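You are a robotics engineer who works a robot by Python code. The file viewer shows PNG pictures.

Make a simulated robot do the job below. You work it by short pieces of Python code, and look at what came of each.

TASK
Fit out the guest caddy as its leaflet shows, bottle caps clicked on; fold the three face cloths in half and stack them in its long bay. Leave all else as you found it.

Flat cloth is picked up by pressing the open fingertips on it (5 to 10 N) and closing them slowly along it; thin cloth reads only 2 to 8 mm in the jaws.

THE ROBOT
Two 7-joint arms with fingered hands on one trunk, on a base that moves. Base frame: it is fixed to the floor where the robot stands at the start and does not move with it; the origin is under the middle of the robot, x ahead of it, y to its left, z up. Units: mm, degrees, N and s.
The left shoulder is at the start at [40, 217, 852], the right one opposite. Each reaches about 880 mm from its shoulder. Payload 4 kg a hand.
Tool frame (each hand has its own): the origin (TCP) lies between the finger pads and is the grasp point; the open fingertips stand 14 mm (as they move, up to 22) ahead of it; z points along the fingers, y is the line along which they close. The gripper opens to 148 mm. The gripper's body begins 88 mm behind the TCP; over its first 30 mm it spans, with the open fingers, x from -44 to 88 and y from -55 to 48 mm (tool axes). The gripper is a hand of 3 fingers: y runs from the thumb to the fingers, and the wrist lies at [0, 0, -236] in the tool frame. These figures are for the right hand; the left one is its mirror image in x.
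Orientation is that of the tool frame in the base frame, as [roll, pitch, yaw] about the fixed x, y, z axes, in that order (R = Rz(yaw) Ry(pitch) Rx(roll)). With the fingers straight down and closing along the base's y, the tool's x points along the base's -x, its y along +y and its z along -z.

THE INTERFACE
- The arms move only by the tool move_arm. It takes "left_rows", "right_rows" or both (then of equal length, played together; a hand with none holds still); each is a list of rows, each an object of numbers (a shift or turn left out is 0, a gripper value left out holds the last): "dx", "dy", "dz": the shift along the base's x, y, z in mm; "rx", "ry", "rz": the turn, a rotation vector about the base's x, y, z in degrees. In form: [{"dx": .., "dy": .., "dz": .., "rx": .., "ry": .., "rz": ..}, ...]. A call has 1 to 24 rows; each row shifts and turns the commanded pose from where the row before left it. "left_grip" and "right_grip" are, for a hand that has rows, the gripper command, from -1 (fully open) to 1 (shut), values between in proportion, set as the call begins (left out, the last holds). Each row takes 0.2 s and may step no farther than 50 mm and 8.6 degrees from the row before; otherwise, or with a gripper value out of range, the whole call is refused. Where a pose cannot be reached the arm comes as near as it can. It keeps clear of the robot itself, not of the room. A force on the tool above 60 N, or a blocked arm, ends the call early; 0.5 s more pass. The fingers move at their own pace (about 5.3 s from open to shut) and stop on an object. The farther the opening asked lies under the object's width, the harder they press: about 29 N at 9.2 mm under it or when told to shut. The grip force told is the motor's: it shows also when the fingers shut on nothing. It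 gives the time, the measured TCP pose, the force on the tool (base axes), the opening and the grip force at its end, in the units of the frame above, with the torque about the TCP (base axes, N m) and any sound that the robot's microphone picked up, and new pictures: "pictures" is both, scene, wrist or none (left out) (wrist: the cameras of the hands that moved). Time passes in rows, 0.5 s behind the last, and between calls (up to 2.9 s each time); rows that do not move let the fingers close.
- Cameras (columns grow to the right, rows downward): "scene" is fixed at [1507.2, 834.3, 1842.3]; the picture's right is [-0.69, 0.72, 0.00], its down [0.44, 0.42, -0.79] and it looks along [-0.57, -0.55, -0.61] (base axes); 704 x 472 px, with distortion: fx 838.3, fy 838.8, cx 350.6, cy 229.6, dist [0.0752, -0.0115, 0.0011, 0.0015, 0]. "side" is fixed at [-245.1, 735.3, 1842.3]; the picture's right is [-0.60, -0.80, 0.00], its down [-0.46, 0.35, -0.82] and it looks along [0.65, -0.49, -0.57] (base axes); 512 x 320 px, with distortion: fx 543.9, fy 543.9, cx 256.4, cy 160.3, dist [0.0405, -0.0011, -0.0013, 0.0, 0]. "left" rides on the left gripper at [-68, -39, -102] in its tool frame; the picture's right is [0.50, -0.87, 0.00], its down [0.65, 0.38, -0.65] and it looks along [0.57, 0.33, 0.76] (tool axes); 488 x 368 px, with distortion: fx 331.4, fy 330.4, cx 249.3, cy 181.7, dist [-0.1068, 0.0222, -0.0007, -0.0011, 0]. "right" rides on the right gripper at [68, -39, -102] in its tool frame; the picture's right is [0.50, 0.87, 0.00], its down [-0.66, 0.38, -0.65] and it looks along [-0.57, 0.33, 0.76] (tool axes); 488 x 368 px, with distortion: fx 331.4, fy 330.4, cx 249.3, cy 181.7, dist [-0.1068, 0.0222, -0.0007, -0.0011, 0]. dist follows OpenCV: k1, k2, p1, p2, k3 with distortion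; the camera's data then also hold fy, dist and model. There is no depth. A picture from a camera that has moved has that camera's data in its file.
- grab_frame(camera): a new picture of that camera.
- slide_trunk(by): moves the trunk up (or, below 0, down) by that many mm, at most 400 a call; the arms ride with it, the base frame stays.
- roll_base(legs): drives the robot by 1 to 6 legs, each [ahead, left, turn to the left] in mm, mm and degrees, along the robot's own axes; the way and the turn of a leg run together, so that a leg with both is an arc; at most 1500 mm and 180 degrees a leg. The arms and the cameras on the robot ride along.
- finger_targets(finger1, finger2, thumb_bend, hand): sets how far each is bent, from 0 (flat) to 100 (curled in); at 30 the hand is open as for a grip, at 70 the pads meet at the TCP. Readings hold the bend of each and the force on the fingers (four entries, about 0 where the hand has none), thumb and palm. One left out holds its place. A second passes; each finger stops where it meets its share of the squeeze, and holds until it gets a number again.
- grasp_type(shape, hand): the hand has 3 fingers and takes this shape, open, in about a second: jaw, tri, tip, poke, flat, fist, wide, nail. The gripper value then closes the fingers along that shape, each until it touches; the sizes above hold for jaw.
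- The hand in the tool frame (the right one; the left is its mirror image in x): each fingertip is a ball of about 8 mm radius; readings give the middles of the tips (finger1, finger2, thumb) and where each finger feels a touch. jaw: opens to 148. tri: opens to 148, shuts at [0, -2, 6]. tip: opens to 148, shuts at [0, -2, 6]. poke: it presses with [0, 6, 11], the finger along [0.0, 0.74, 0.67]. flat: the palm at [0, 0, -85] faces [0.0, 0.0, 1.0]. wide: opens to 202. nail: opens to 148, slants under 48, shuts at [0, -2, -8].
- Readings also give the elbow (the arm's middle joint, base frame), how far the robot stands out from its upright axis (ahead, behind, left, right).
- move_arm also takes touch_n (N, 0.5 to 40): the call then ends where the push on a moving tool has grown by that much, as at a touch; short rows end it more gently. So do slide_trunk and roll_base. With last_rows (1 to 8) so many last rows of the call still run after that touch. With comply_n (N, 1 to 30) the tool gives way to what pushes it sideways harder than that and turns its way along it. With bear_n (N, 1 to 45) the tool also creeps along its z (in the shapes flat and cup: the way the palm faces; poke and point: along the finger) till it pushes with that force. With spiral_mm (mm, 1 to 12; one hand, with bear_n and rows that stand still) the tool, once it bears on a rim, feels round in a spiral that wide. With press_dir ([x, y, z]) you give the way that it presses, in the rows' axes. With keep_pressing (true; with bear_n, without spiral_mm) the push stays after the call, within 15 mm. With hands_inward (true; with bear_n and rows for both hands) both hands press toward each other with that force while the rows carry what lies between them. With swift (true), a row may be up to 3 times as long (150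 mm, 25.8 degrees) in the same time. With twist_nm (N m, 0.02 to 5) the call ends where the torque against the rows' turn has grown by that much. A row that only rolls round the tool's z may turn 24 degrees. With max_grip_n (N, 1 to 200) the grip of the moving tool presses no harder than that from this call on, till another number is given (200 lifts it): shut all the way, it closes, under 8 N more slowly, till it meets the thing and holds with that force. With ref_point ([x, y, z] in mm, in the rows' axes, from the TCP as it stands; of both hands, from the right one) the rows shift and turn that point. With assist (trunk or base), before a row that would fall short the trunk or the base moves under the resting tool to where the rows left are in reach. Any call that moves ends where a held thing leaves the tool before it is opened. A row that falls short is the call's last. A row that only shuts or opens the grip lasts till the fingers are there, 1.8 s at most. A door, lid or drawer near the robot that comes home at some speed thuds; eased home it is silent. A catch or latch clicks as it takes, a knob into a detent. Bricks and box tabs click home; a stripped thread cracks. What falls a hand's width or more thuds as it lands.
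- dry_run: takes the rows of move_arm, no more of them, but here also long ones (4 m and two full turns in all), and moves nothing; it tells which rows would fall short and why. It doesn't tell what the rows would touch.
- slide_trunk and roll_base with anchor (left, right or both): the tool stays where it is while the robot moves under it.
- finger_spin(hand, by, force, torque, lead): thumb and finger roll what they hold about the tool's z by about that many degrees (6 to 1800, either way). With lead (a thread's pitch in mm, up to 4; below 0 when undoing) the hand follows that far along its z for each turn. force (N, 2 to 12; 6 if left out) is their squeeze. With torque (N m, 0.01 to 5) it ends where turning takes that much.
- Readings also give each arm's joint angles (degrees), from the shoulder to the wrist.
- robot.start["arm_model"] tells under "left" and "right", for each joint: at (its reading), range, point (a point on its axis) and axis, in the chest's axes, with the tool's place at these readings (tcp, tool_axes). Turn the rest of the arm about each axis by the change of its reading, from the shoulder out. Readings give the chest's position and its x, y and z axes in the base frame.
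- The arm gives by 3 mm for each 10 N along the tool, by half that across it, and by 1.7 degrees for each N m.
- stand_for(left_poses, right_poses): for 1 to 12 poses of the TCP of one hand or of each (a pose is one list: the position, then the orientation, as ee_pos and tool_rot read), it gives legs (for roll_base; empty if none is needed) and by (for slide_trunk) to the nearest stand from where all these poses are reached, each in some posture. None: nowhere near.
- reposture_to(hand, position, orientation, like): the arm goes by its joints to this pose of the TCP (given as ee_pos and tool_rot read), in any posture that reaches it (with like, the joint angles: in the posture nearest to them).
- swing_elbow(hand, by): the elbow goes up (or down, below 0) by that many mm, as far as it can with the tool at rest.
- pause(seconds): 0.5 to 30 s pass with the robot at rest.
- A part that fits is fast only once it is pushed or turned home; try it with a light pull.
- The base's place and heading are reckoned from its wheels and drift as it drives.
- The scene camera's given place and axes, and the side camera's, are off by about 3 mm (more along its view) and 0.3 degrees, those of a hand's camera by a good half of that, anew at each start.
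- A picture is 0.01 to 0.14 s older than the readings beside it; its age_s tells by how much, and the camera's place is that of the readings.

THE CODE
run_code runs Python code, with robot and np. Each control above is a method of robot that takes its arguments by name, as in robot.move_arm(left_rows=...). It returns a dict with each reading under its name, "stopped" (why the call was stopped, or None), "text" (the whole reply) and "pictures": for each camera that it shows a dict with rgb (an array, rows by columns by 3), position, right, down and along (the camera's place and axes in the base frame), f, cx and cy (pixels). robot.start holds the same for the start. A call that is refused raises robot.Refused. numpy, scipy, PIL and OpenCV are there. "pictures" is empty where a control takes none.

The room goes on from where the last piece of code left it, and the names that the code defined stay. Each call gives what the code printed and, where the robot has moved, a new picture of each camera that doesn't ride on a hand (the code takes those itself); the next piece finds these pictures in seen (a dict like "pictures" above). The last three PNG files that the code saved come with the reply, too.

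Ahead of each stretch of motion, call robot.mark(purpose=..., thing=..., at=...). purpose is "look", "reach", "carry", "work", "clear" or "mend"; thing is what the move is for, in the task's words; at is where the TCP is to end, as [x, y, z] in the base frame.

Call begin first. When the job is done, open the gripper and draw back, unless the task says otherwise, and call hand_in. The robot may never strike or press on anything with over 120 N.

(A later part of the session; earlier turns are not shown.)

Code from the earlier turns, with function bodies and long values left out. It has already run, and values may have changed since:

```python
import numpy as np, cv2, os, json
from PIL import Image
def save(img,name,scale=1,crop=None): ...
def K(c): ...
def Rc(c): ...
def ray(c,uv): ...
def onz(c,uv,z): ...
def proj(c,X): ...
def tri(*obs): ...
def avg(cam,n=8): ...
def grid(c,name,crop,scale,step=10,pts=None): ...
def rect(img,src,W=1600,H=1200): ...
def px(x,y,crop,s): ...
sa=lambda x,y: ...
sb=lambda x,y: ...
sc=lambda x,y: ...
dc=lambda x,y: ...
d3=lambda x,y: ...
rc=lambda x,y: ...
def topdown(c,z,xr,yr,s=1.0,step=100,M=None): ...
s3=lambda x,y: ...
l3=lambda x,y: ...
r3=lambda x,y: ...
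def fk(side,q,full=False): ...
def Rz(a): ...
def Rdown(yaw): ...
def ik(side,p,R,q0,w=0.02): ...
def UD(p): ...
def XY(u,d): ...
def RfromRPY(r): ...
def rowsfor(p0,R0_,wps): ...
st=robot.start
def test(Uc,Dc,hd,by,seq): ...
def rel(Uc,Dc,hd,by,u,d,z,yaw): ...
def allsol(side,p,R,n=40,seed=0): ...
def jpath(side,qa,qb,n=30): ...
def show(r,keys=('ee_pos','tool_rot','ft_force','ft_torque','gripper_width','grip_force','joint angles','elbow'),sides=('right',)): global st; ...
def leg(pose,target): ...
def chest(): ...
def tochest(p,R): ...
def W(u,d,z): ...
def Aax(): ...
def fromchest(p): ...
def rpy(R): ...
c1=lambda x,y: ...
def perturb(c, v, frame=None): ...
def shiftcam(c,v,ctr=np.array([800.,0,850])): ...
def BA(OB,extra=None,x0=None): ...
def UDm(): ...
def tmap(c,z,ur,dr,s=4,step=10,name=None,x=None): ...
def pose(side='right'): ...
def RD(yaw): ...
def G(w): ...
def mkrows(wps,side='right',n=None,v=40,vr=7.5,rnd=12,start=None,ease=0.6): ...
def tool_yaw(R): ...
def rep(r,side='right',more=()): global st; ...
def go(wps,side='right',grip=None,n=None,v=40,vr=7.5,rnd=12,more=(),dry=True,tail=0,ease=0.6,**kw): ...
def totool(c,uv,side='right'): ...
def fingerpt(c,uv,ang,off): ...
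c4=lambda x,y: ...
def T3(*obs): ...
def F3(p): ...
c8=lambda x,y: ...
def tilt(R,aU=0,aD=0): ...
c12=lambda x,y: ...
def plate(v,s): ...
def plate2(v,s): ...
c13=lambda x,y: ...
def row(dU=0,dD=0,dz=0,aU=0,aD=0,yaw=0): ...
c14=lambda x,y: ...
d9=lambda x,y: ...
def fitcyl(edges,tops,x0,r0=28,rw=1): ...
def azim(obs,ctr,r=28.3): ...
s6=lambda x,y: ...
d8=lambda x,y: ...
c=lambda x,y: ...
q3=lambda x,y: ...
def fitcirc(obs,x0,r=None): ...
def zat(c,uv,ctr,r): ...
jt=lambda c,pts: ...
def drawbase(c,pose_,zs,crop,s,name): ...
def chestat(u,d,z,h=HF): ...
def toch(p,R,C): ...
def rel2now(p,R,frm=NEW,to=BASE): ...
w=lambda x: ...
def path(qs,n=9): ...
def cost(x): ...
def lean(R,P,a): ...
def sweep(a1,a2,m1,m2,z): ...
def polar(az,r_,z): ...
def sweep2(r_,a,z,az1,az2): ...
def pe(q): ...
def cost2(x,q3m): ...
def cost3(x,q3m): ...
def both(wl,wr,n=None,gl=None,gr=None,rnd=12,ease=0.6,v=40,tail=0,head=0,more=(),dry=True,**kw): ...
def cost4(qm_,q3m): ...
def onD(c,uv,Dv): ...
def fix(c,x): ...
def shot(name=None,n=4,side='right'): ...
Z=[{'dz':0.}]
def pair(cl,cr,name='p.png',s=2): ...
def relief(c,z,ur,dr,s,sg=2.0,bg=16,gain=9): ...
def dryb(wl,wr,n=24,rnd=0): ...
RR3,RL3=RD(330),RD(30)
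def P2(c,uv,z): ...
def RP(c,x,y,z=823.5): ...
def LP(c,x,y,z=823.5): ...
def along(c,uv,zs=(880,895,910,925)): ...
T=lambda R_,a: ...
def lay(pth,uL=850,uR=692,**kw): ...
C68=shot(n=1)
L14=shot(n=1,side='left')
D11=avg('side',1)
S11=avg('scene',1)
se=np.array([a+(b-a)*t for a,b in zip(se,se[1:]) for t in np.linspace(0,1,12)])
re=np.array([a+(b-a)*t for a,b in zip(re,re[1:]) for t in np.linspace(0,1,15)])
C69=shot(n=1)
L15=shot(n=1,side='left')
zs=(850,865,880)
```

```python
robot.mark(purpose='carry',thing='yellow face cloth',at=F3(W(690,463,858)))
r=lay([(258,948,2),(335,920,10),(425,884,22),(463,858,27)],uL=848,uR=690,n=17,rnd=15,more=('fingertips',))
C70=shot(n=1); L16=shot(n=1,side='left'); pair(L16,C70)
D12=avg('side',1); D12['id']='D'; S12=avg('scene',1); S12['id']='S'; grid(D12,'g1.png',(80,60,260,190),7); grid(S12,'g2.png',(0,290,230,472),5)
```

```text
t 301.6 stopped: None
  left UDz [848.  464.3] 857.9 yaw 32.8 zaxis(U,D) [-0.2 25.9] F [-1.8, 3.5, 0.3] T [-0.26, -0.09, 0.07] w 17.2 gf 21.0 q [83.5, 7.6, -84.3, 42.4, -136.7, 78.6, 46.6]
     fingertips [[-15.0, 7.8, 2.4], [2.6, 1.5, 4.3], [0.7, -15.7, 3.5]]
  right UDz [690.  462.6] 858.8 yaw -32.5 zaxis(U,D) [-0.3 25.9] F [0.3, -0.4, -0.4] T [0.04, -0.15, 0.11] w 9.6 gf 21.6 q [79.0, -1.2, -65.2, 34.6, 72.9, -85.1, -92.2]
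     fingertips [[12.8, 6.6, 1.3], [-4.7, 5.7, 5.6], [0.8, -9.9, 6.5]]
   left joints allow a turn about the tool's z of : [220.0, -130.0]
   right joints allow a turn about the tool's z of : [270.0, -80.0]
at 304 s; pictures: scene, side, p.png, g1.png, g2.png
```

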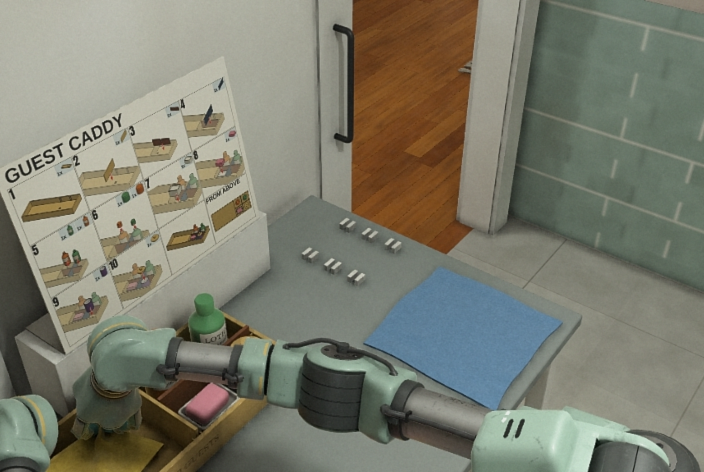

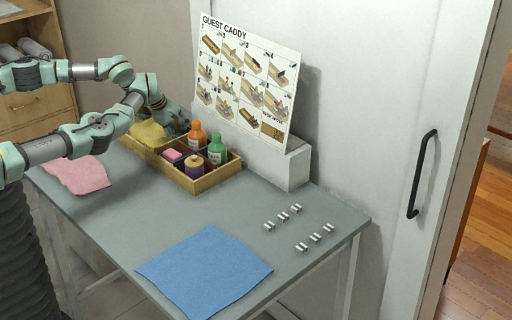

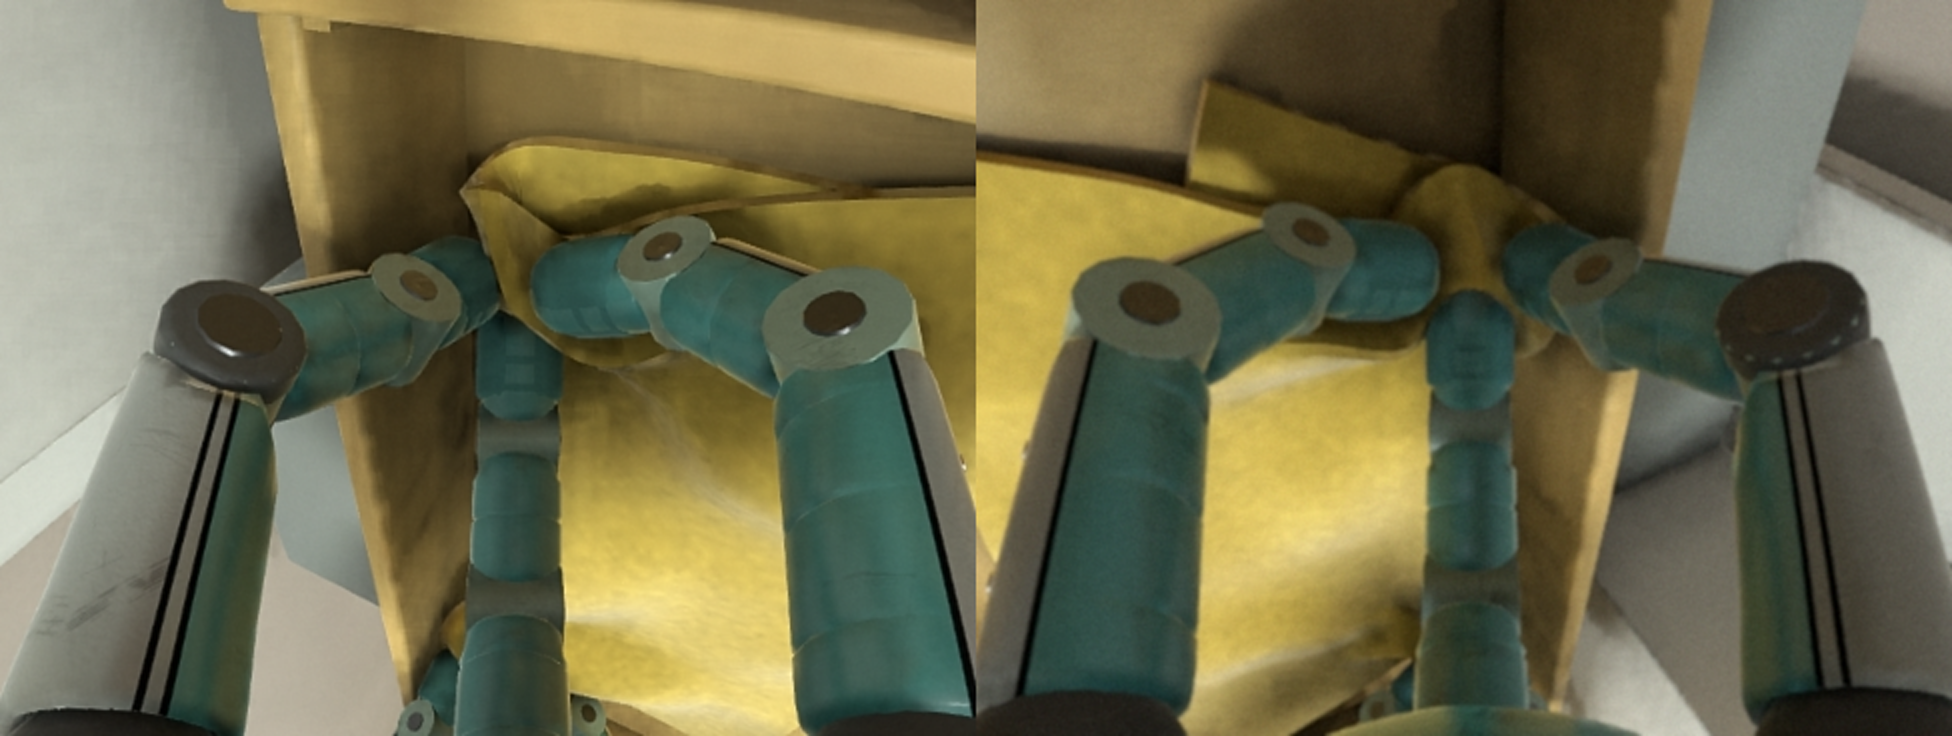

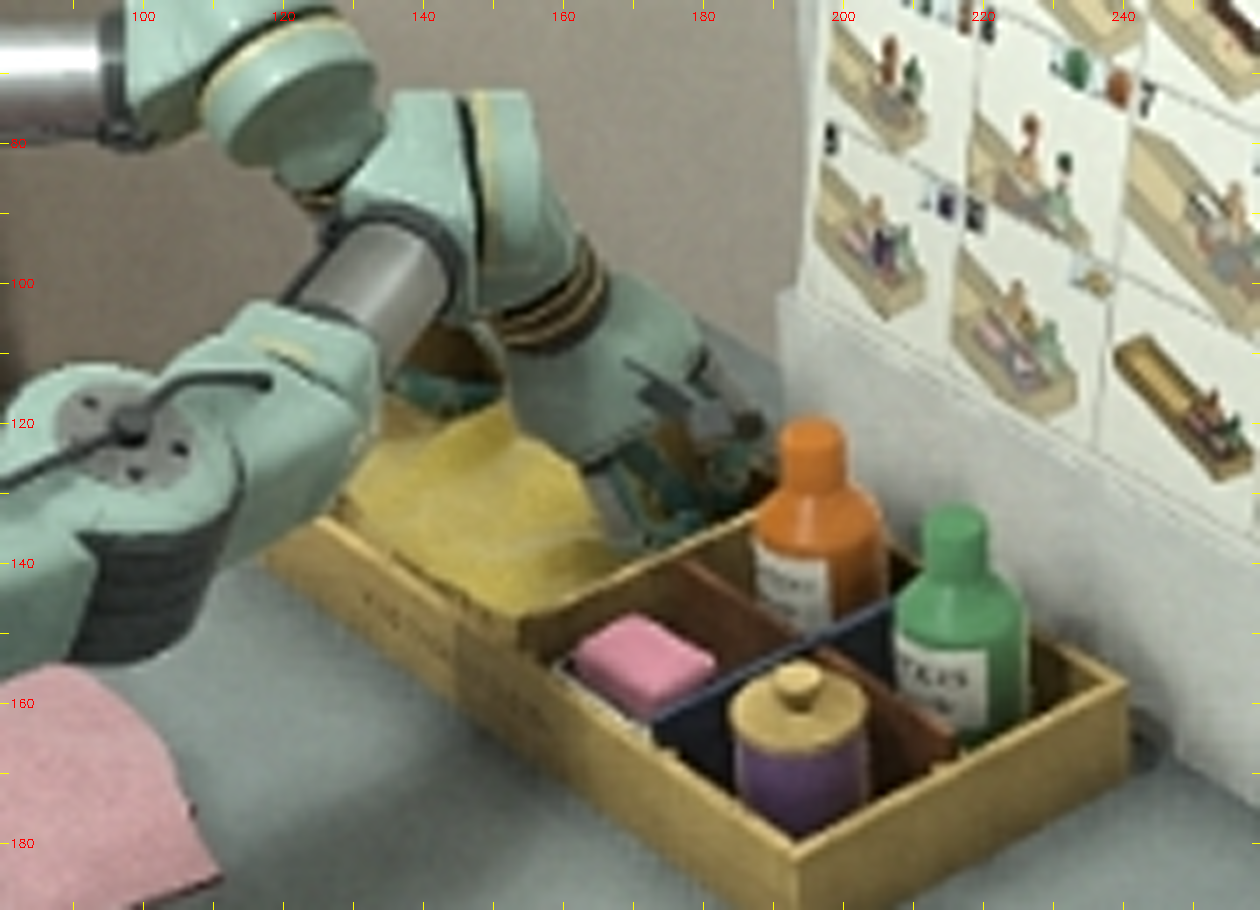

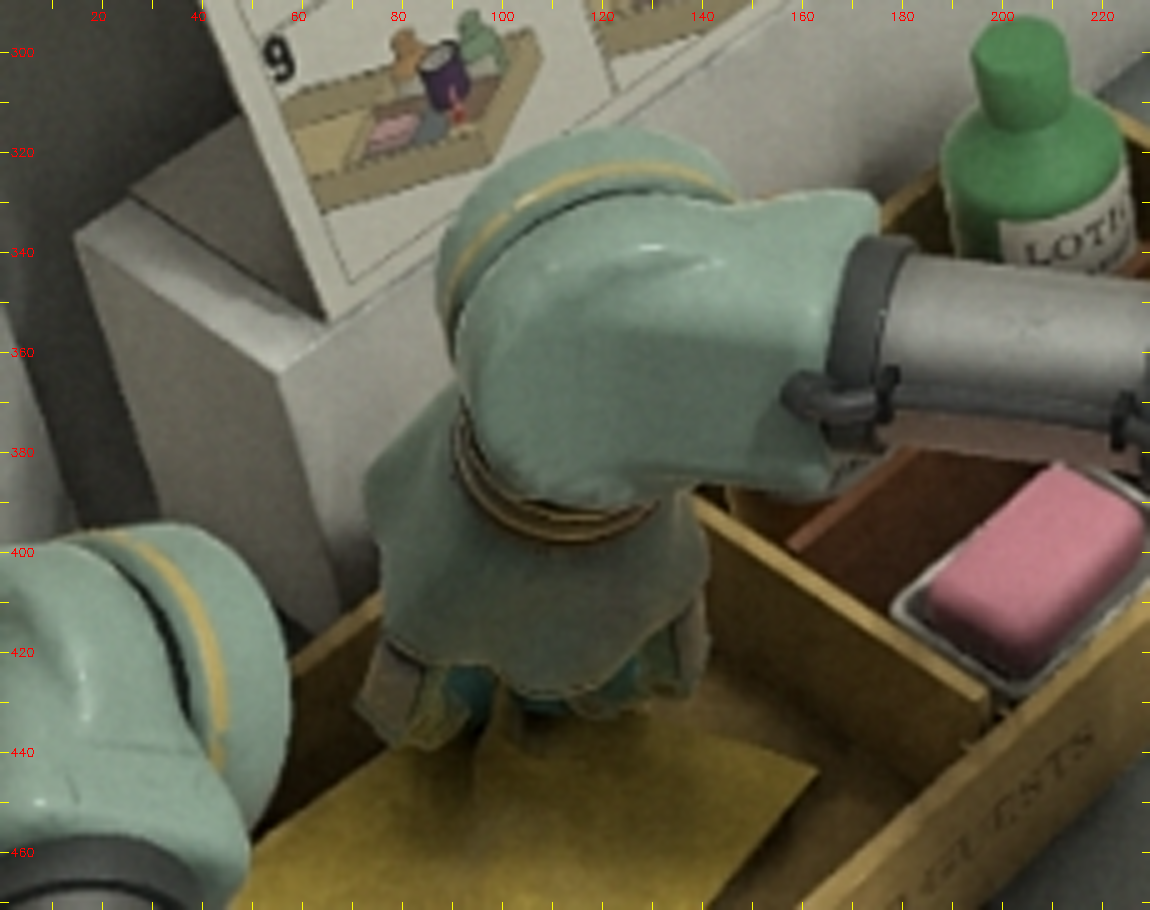

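```python
print('bottom left corner',P2(L16,(115.5,41.5),828),'top right corner',along(S12,(163,444),(830,840,850)))
a=tmap(C70,829,(600,940),(300,510),3,10); b=tmap(L16,829,(600,940),(300,510),3,10); c=tmap(S12,831,(600,940),(300,510),3,10)
Image.fromarray(np.vstack([a,b,c])).save('m1.png')
```

```text
bottom left corner [891.8 428.1] top right corner [([641.4, 375.9], 830), ([646.1, 368.9], 840), ([650.8, 362.0], 850)]
at 304 s; pictures: m1.png
```

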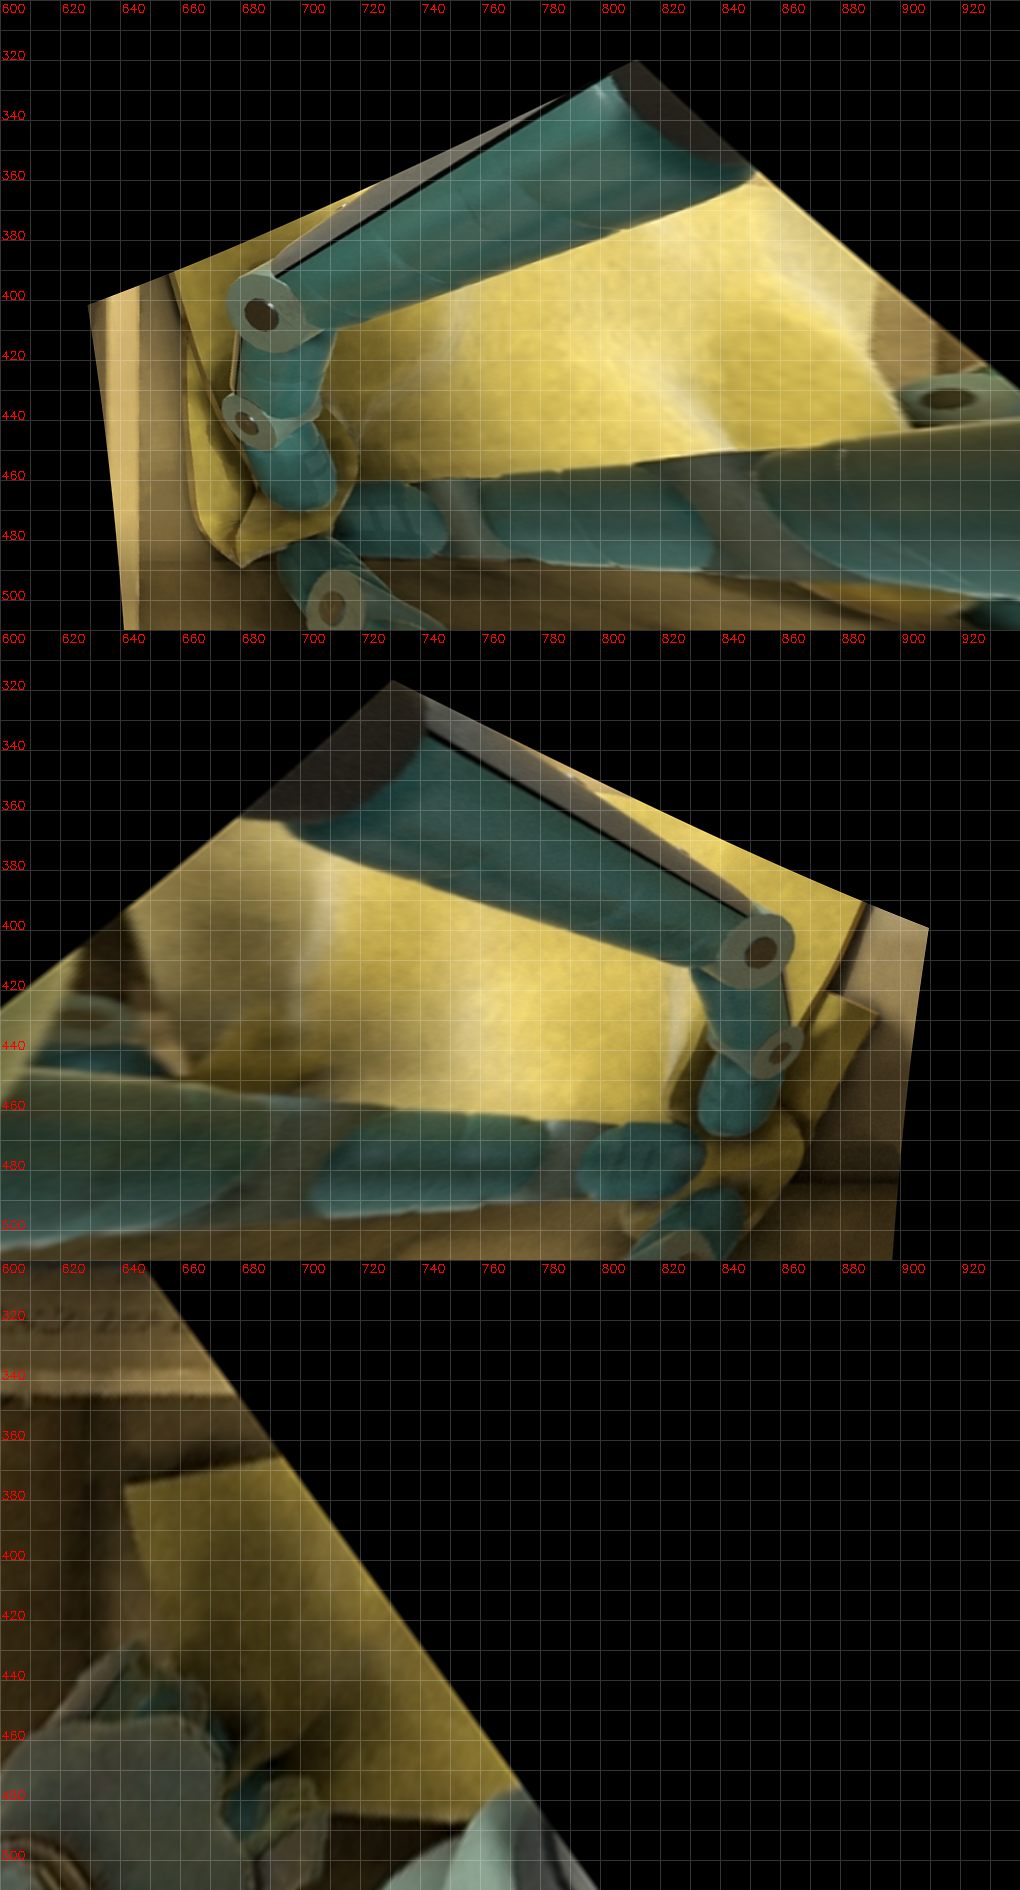

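```python
robot.mark(purpose='clear',thing='yellow face cloth',at=F3(W(680,330,985)))
r=both([(W(850,452,860),T(RL3,26))],[(W(688,452,860),T(RR3,26))],n=4,tail=2,gl=48,gr=48,ease=0)
r=both([(W(853,435,925),T(RL3,24)),(W(870,375,990),T(RL3,10))],[(W(686,435,925),T(RR3,24)),(W(672,375,990),T(RR3,10))],n=8)
C71=shot(n=2); L17=shot(n=2,side='left'); pair(L17,C71)
a=tmap(C71,831,(600,940),(300,510),3,10); b=tmap(L17,831,(600,940),(300,510),3,10)
Image.fromarray(np.vstack([a,b])).save('m1.png')
```

```text
t 306.3 stopped: None
  left UDz [849.2 451.4] 859.7 yaw 32.6 zaxis(U,D) [ 0.  25.4] F [-2.7, 2.6, 0.1] T [-0.07, -0.13, 0.04] w 49.2 gf 0.0 q [83.8, 10.2, -85.4, 49.0, -137.8, 80.9, 49.6]
  right UDz [688.1 451.3] 859.8 yaw -32.6 zaxis(U,D) [ 0.1 25.3] F [-1.6, -0.9, 0.1] T [0.0, -0.13, 0.14] w 48.0 gf 0.2 q [77.7, 1.7, -64.9, 41.8, 74.1, -89.2, -87.4]
   left_mean force : [-3.1, 3.22, -0.26]
   left_touch : [None, None, [5.5, -39.8, 8.1]]
   right_mean force : [-1.05, -1.12, -0.09]
   left joints allow a turn about the tool's z of : [230.0, -130.0]
   right joints allow a turn about the tool's z of : [270.0, -80.0]
t 308.3 stopped: None
  left UDz [870.9 375.4] 990.6 yaw 30.4 zaxis(U,D) [-0.3  9.9] F [0.3, 0.4, -0.4] T [-0.08, 0.07, -0.02] w 48.0 gf 0.0 q [100.1, 14.5, -89.9, 54.1, -125.2, 109.3, 35.2]
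  right UDz [672.6 375.9] 990.3 yaw -30.8 zaxis(U,D) [ 0.1 10.1] F [-0.5, -0.4, -0.3] T [0.04, -0.09, 0.04] w 47.6 gf 0.1 q [89.1, 4.3, -58.7, 48.2, 108.1, -130.6, -65.8]
   left joints allow a turn about the tool's z of : [210.0, -150.0]
   right joints allow a turn about the tool's z of : [250.0, -100.0]
at 308 s; pictures: scene, side, p.png, m1.png
```

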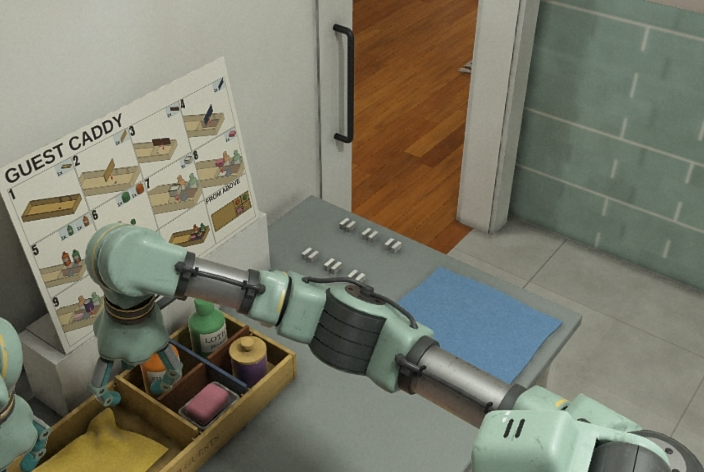

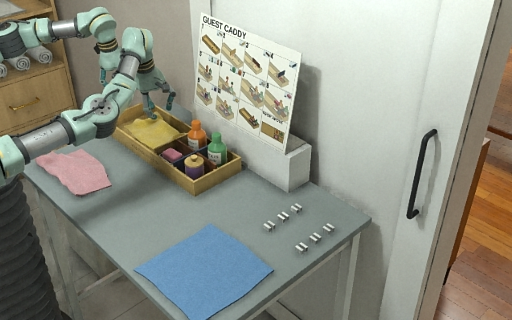

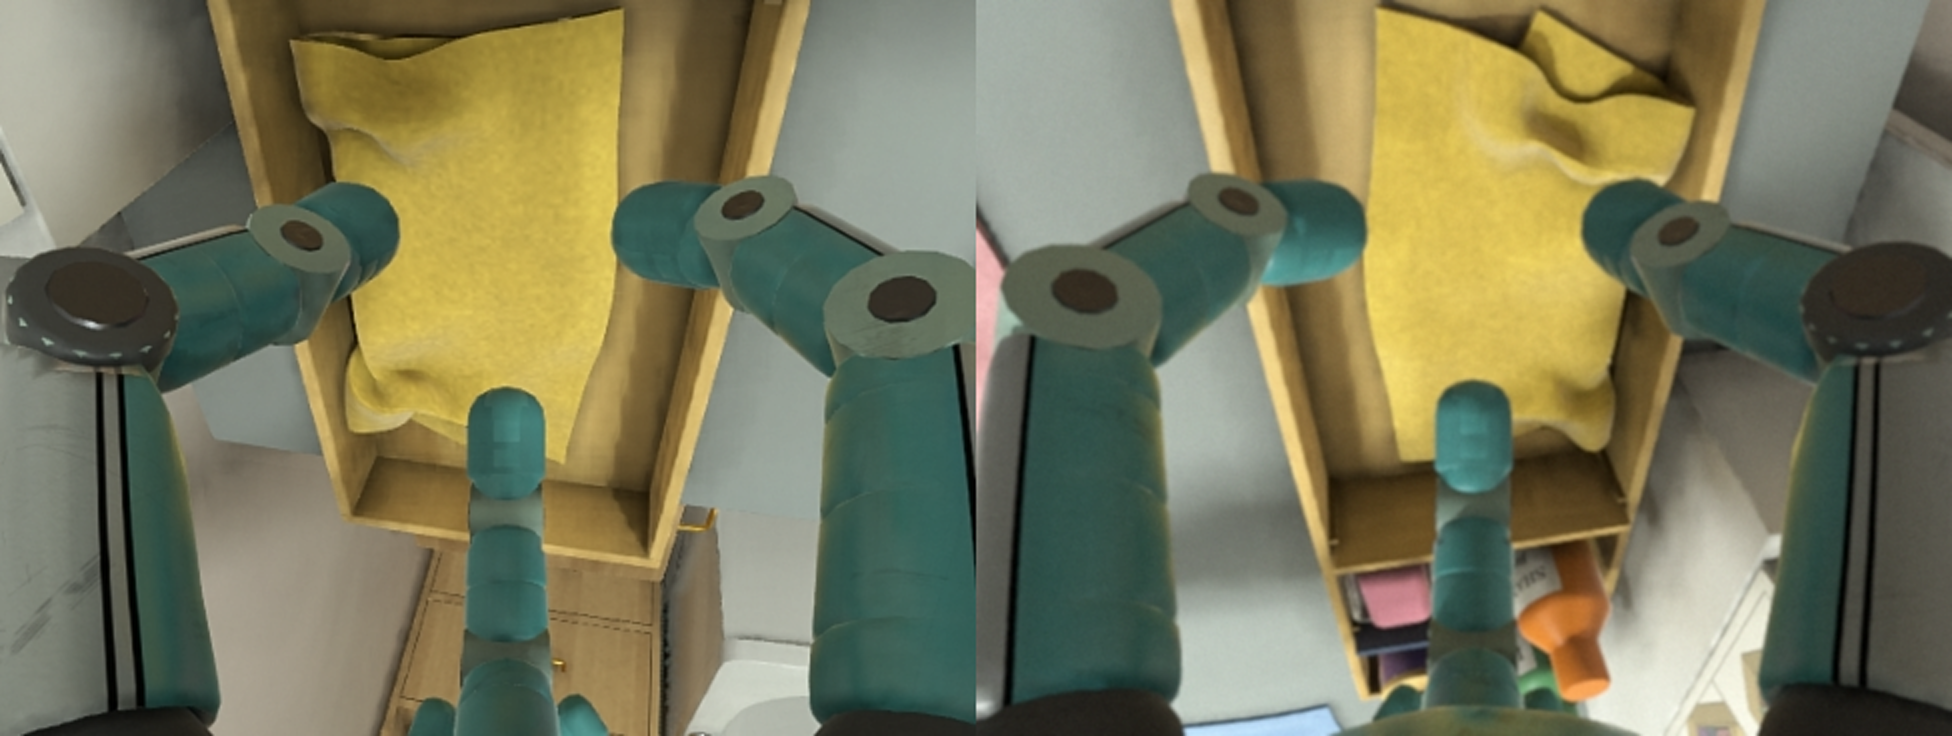

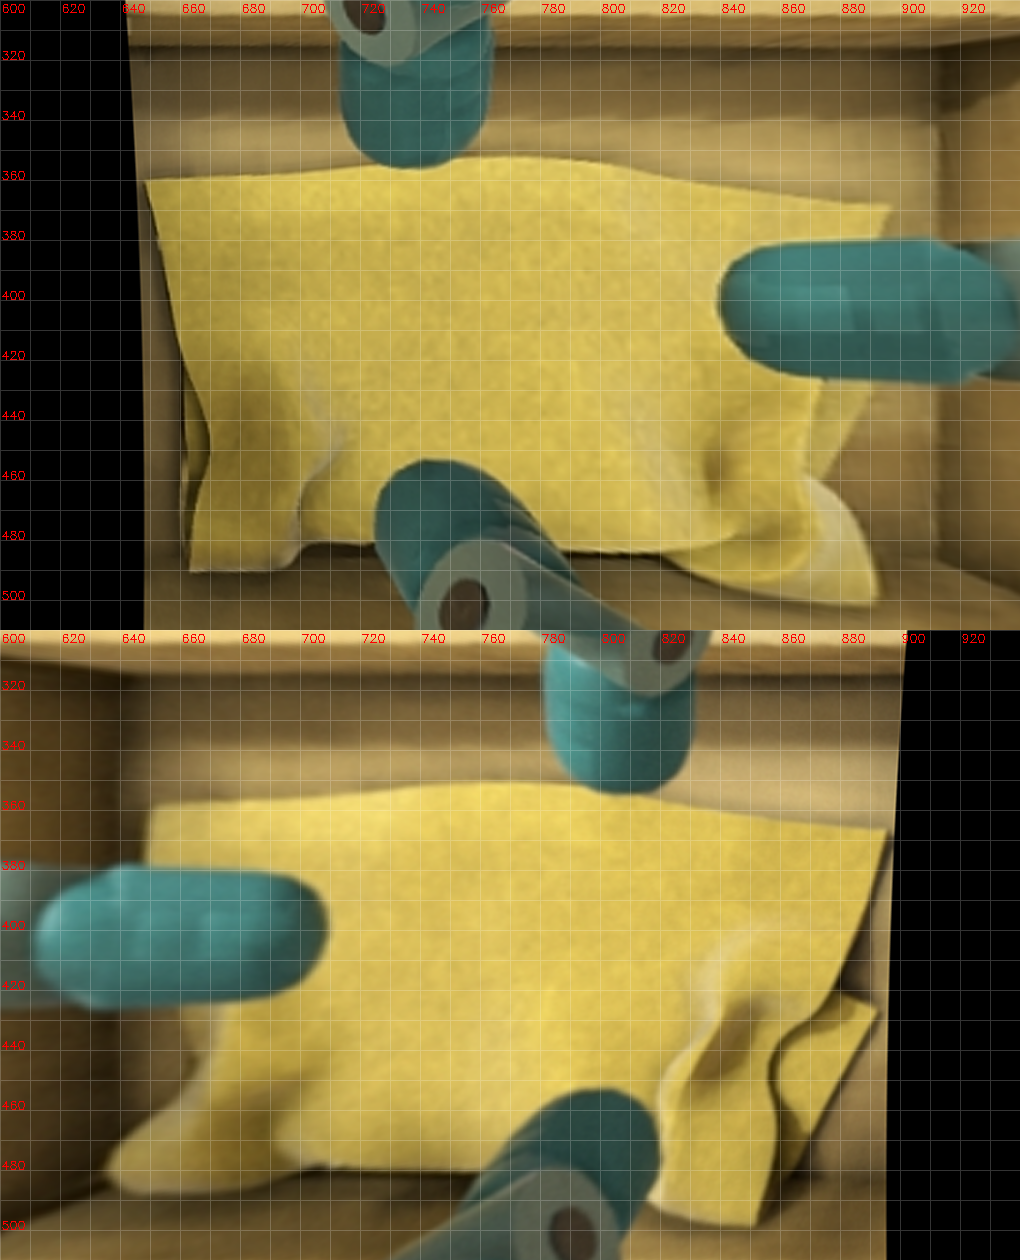

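```python
def TB(cr,cl,a,b): return T3((cr,((a[0]+.5)/2-.5,(a[1]+.5)/2-.5)),(cl,((b[0]-976+.5)/2-.5,(b[1]+.5)/2-.5)))
print('left tuft',TB(C71,L17,(350,431),(1695,106)))
print('right tuft',TB(C71,L17,(290,40),(1605,450)))
print('TL',TB(C71,L17,(565,463),(1378,8)),'TR',TB(C71,L17,(622,9),(1402,461)))
C71=shot(n=8); L17=shot(n=8,side='left')
grid(C71,'g1.png',(130,0,330,250),5); grid(L17,'g2.png',(185,0,385,250),5)
S13=avg('scene',6); S13['id']='S'; grid(S13,'g3.png',(20,370,200,472),8)
```

```text
left tuft (array([862. , 485.5]), np.float64(856.9), [1.1, 1.1])
right tuft (array([657.8, 478.5]), np.float64(850.4), [1.6, 1.6])
TL (array([895.3, 367.4]), np.float64(831.6), [0.0, 0.0]) TR (array([648.8, 359.8]), np.float64(829.5), [0.6, 0.6])
at 308 s; pictures: g1.png, g2.png, g3.png
```

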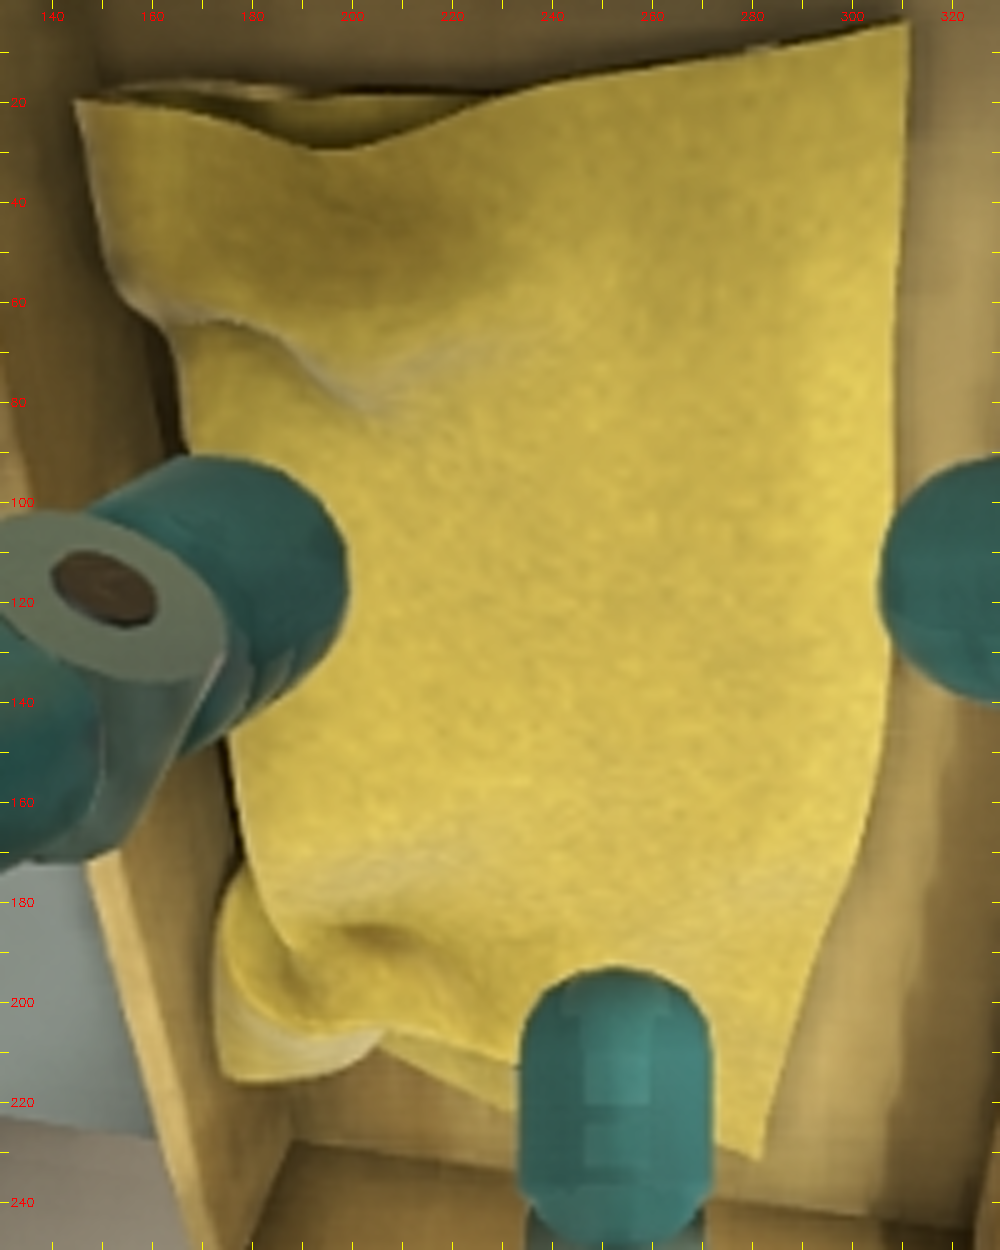

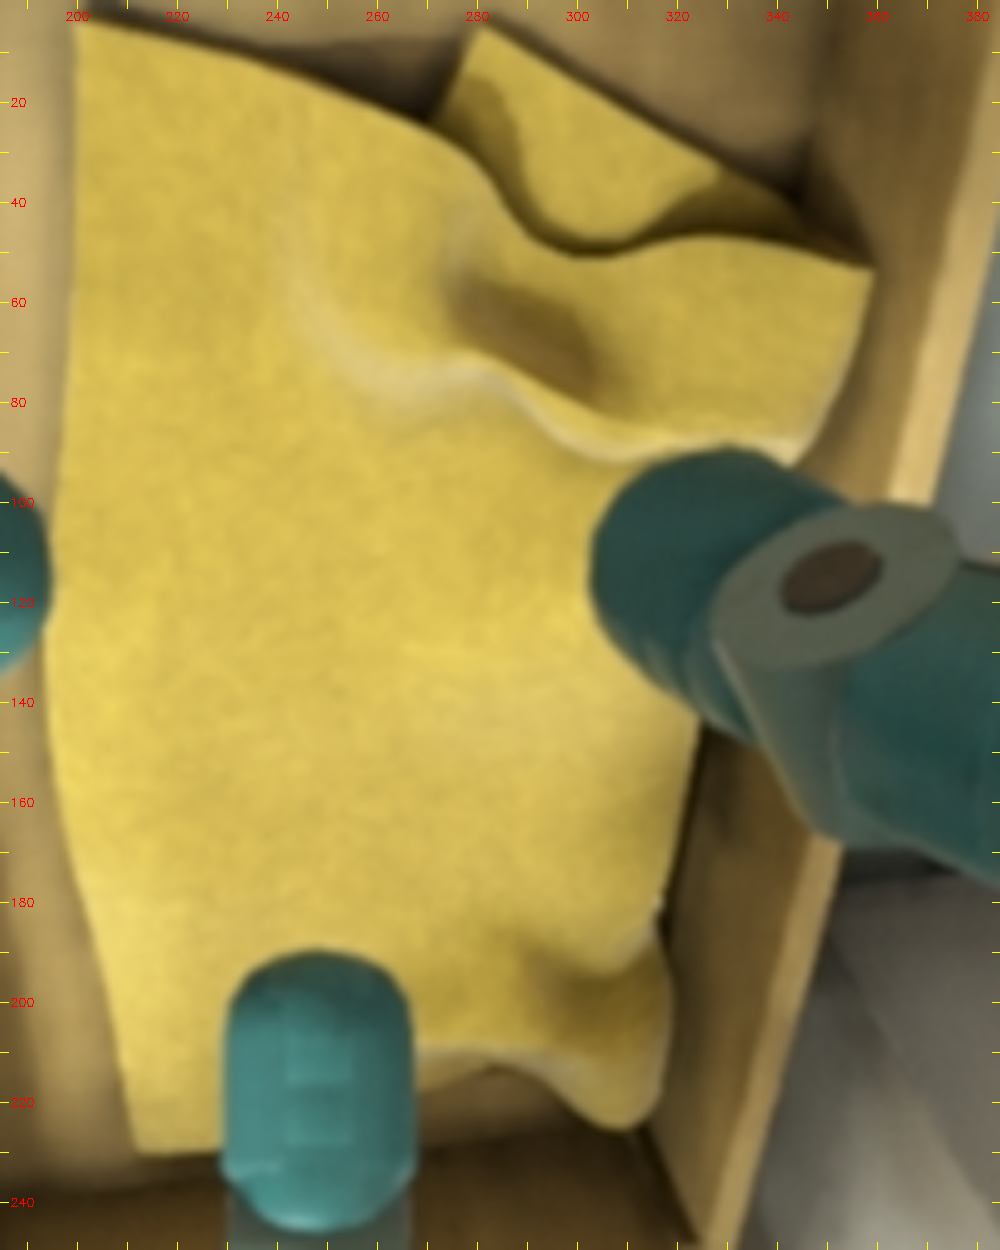

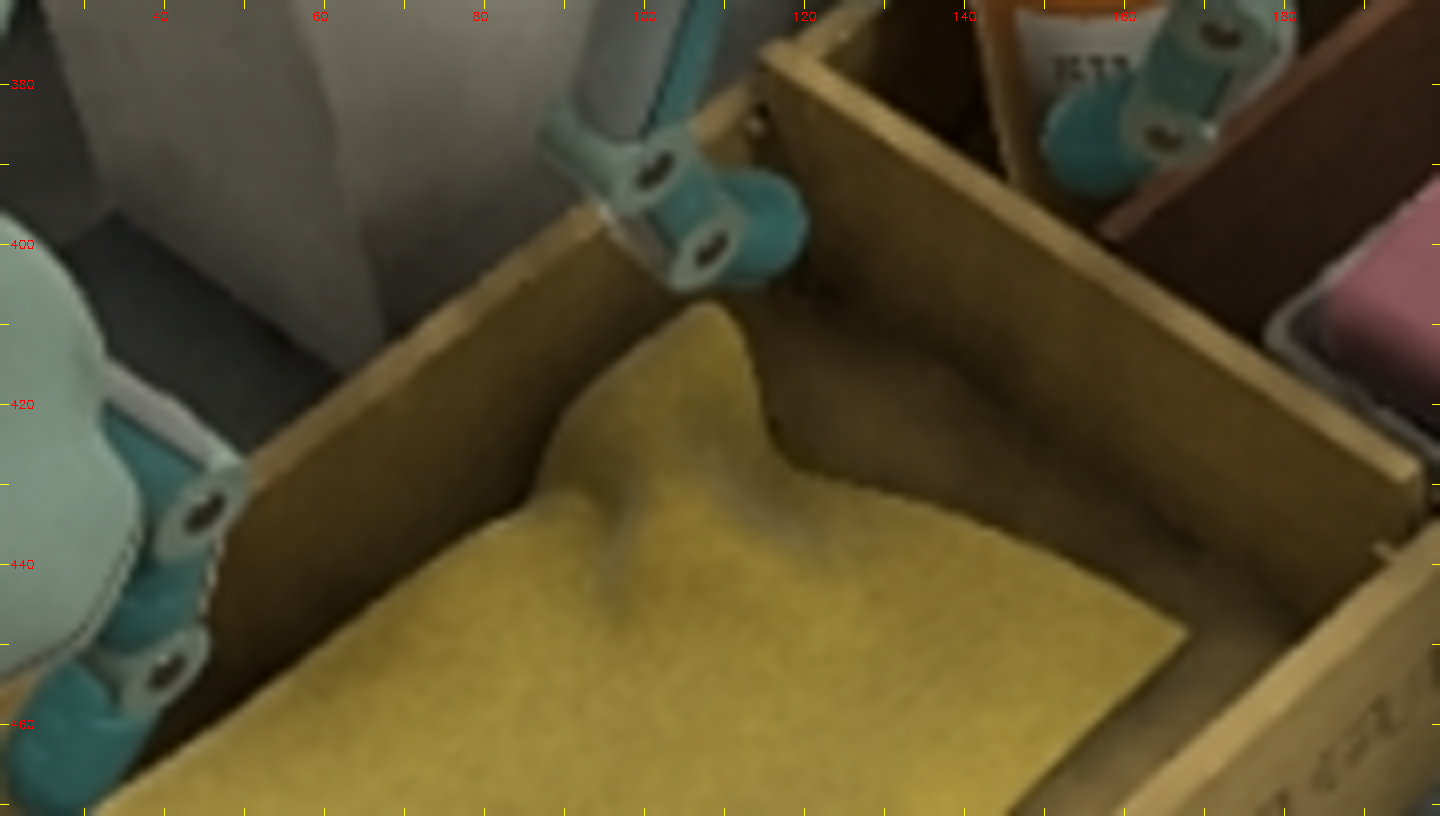

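```python
def tipoff(side,i,w_):
    r_=8+w_/2; s=1 if side=='right' else -1
    return np.array([[s*0.866*r_,0.5*r_,6.],[-s*0.866*r_,0.5*r_,6.],[0,-r_,6.]][i])
def tcp_for(side,i,w_,R_,u,d,z): return W(u,d,z)-R_@tipoff(side,i,w_)
def tips(side):
    p,R_=pose(side); return [(UD(p+R_@np.array(t)).tolist(),round(float((p+R_@np.array(t))[2]),1)) for t in st[side+'_fingertips']]
Rs=tilt(RL3,3,32)
for i in range(3): P=tcp_for('left',0,110,Rs,880,433,837)+Rs@tipoff('left',i,110); print(UD(P),round(P[2]))
robot.mark(purpose='mend',thing='yellow face cloth',at=F3(tcp_for('left',0,110,Rs,880,433,837)))
r=go([(tcp_for('left',0,110,Rs,880,425,910),Rs),(tcp_for('left',0,110,Rs,880,433,852),Rs)],side='left',grip=110,n=11); print(tips('left'))
L18=shot('l.png',2,'left'); C72=shot(n=2)
tmap(L18,829,(820,930),(350,490),7,10,'m1.png');
```

```text
[880. 433.] 837
[784.9 480.6] 861
[878.4 525.5] 895
t 311.0 stopped: None
  left UDz [847.6 475.7] 886.5 yaw 34.1 zaxis(U,D) [ 2.8 30.5] F [0.3, 3.0, 5.3] T [-0.12, 0.3, -0.14] w 107.6 gf 0.0 q [85.7, 7.7, -86.1, 45.5, -141.5, 78.5, 51.5]
   left_touch : [None, [58.8, 29.1, 14.4], None]
   left joints allow a turn about the tool's z of : [230.0, -130.0]
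[([878.9, 433.0], 853.7), ([785.6, 481.3], 879.0), ([879.0, 524.5], 911.8)]
at 311 s; pictures: scene, side, l.png, m1.png
```

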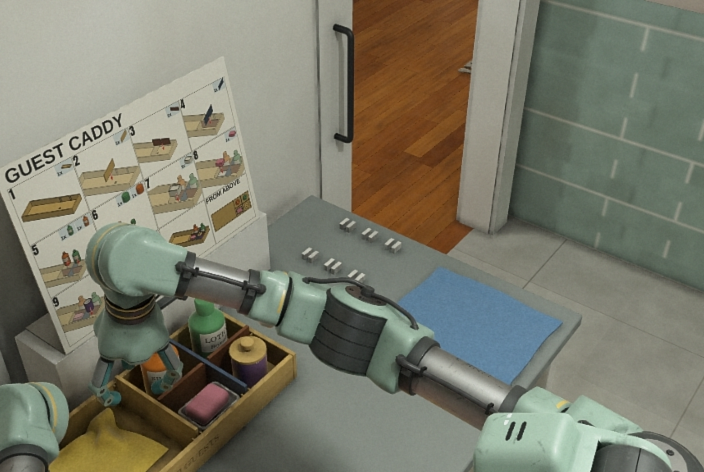

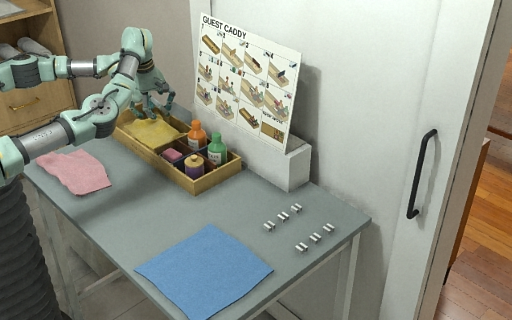

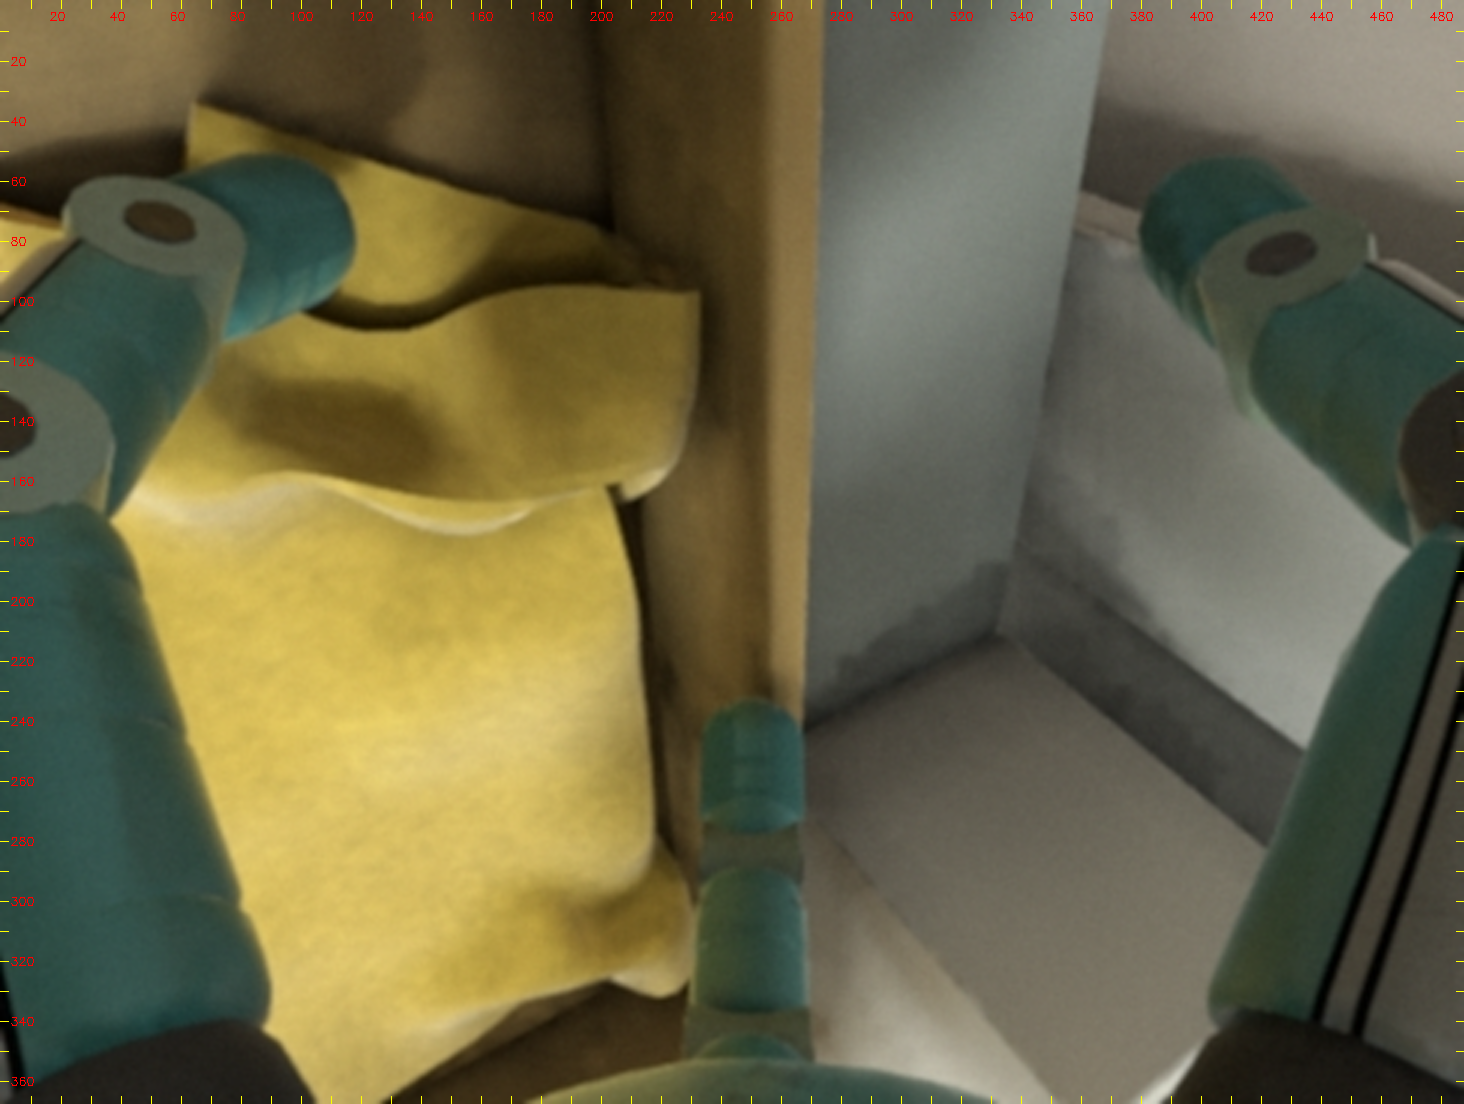

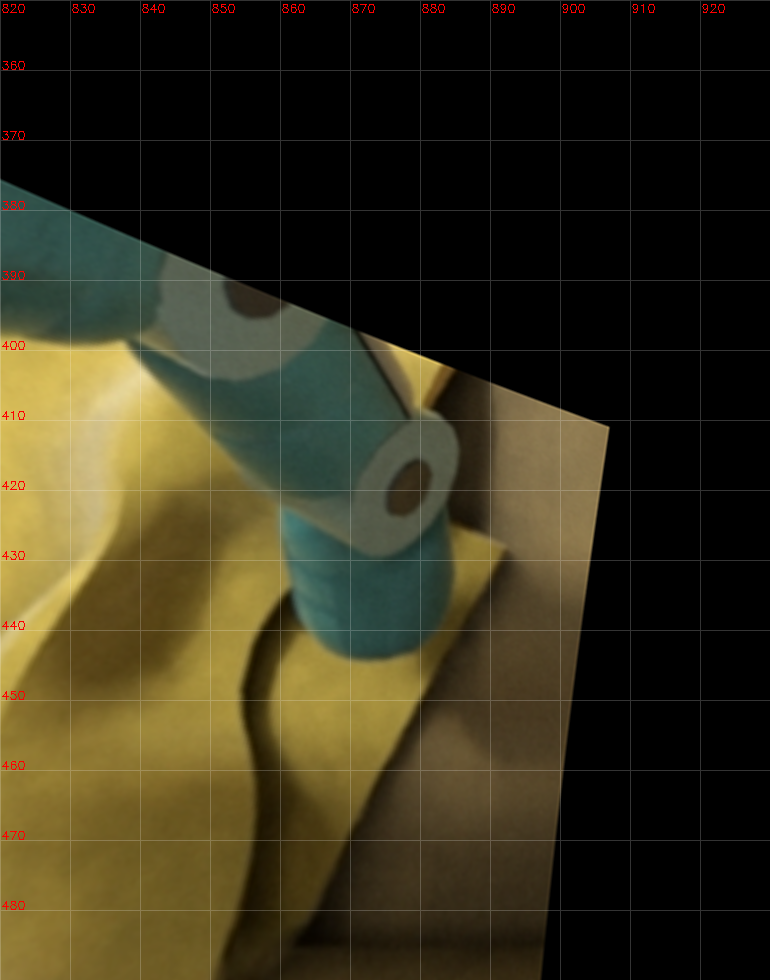

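```python
Rs=Rz(-11)@tilt(RL3,3,32)
r=go([(tcp_for('left',0,110,Rs,880,432,854),Rs),(tcp_for('left',0,110,Rs,880,433,840),Rs)],side='left',n=6,rnd=3); print(tips('left'))
r=rep(robot.move_arm(left_rows=Z*4,bear_n=4,press_dir=[0,0,-1]),'left'); print(tips('left'))
L19=shot('l.png',1,'left')
```

```text
t 313.3 stopped: None
  left UDz [839.5 469.2] 870.2 yaw 22.7 zaxis(U,D) [-2.5 30.2] F [-0.3, 0.8, -0.1] T [-0.18, -0.03, 0.02] w 110.8 gf 0.1 q [83.7, 10.8, -85.1, 50.3, -138.2, 74.4, 43.3]
   left joints allow a turn about the tool's z of : [220.0, -140.0]
[([878.9, 433.1], 838.1), ([776.5, 461.3], 861.7), ([860.7, 523.2], 895.5)]
t 314.6 stopped: None
  left UDz [839.3 469.4] 866.6 yaw 22.6 zaxis(U,D) [-2.2 30.1] F [-0.3, 1.6, 3.4] T [-0.03, -0.11, 0.04] w 109.6 gf 0.1 q [83.5, 10.4, -85.2, 49.4, -138.1, 74.2, 42.9]
   left_mean force : [-0.28, 1.41, 1.97]
   right_mean force : [-0.41, -0.48, -0.22]
   left joints allow a turn about the tool's z of : [220.0, -140.0]
[([879.2, 432.4], 835.9), ([776.3, 461.5], 857.8), ([860.5, 523.4], 891.8)]
at 315 s; pictures: scene, side, l.png
```

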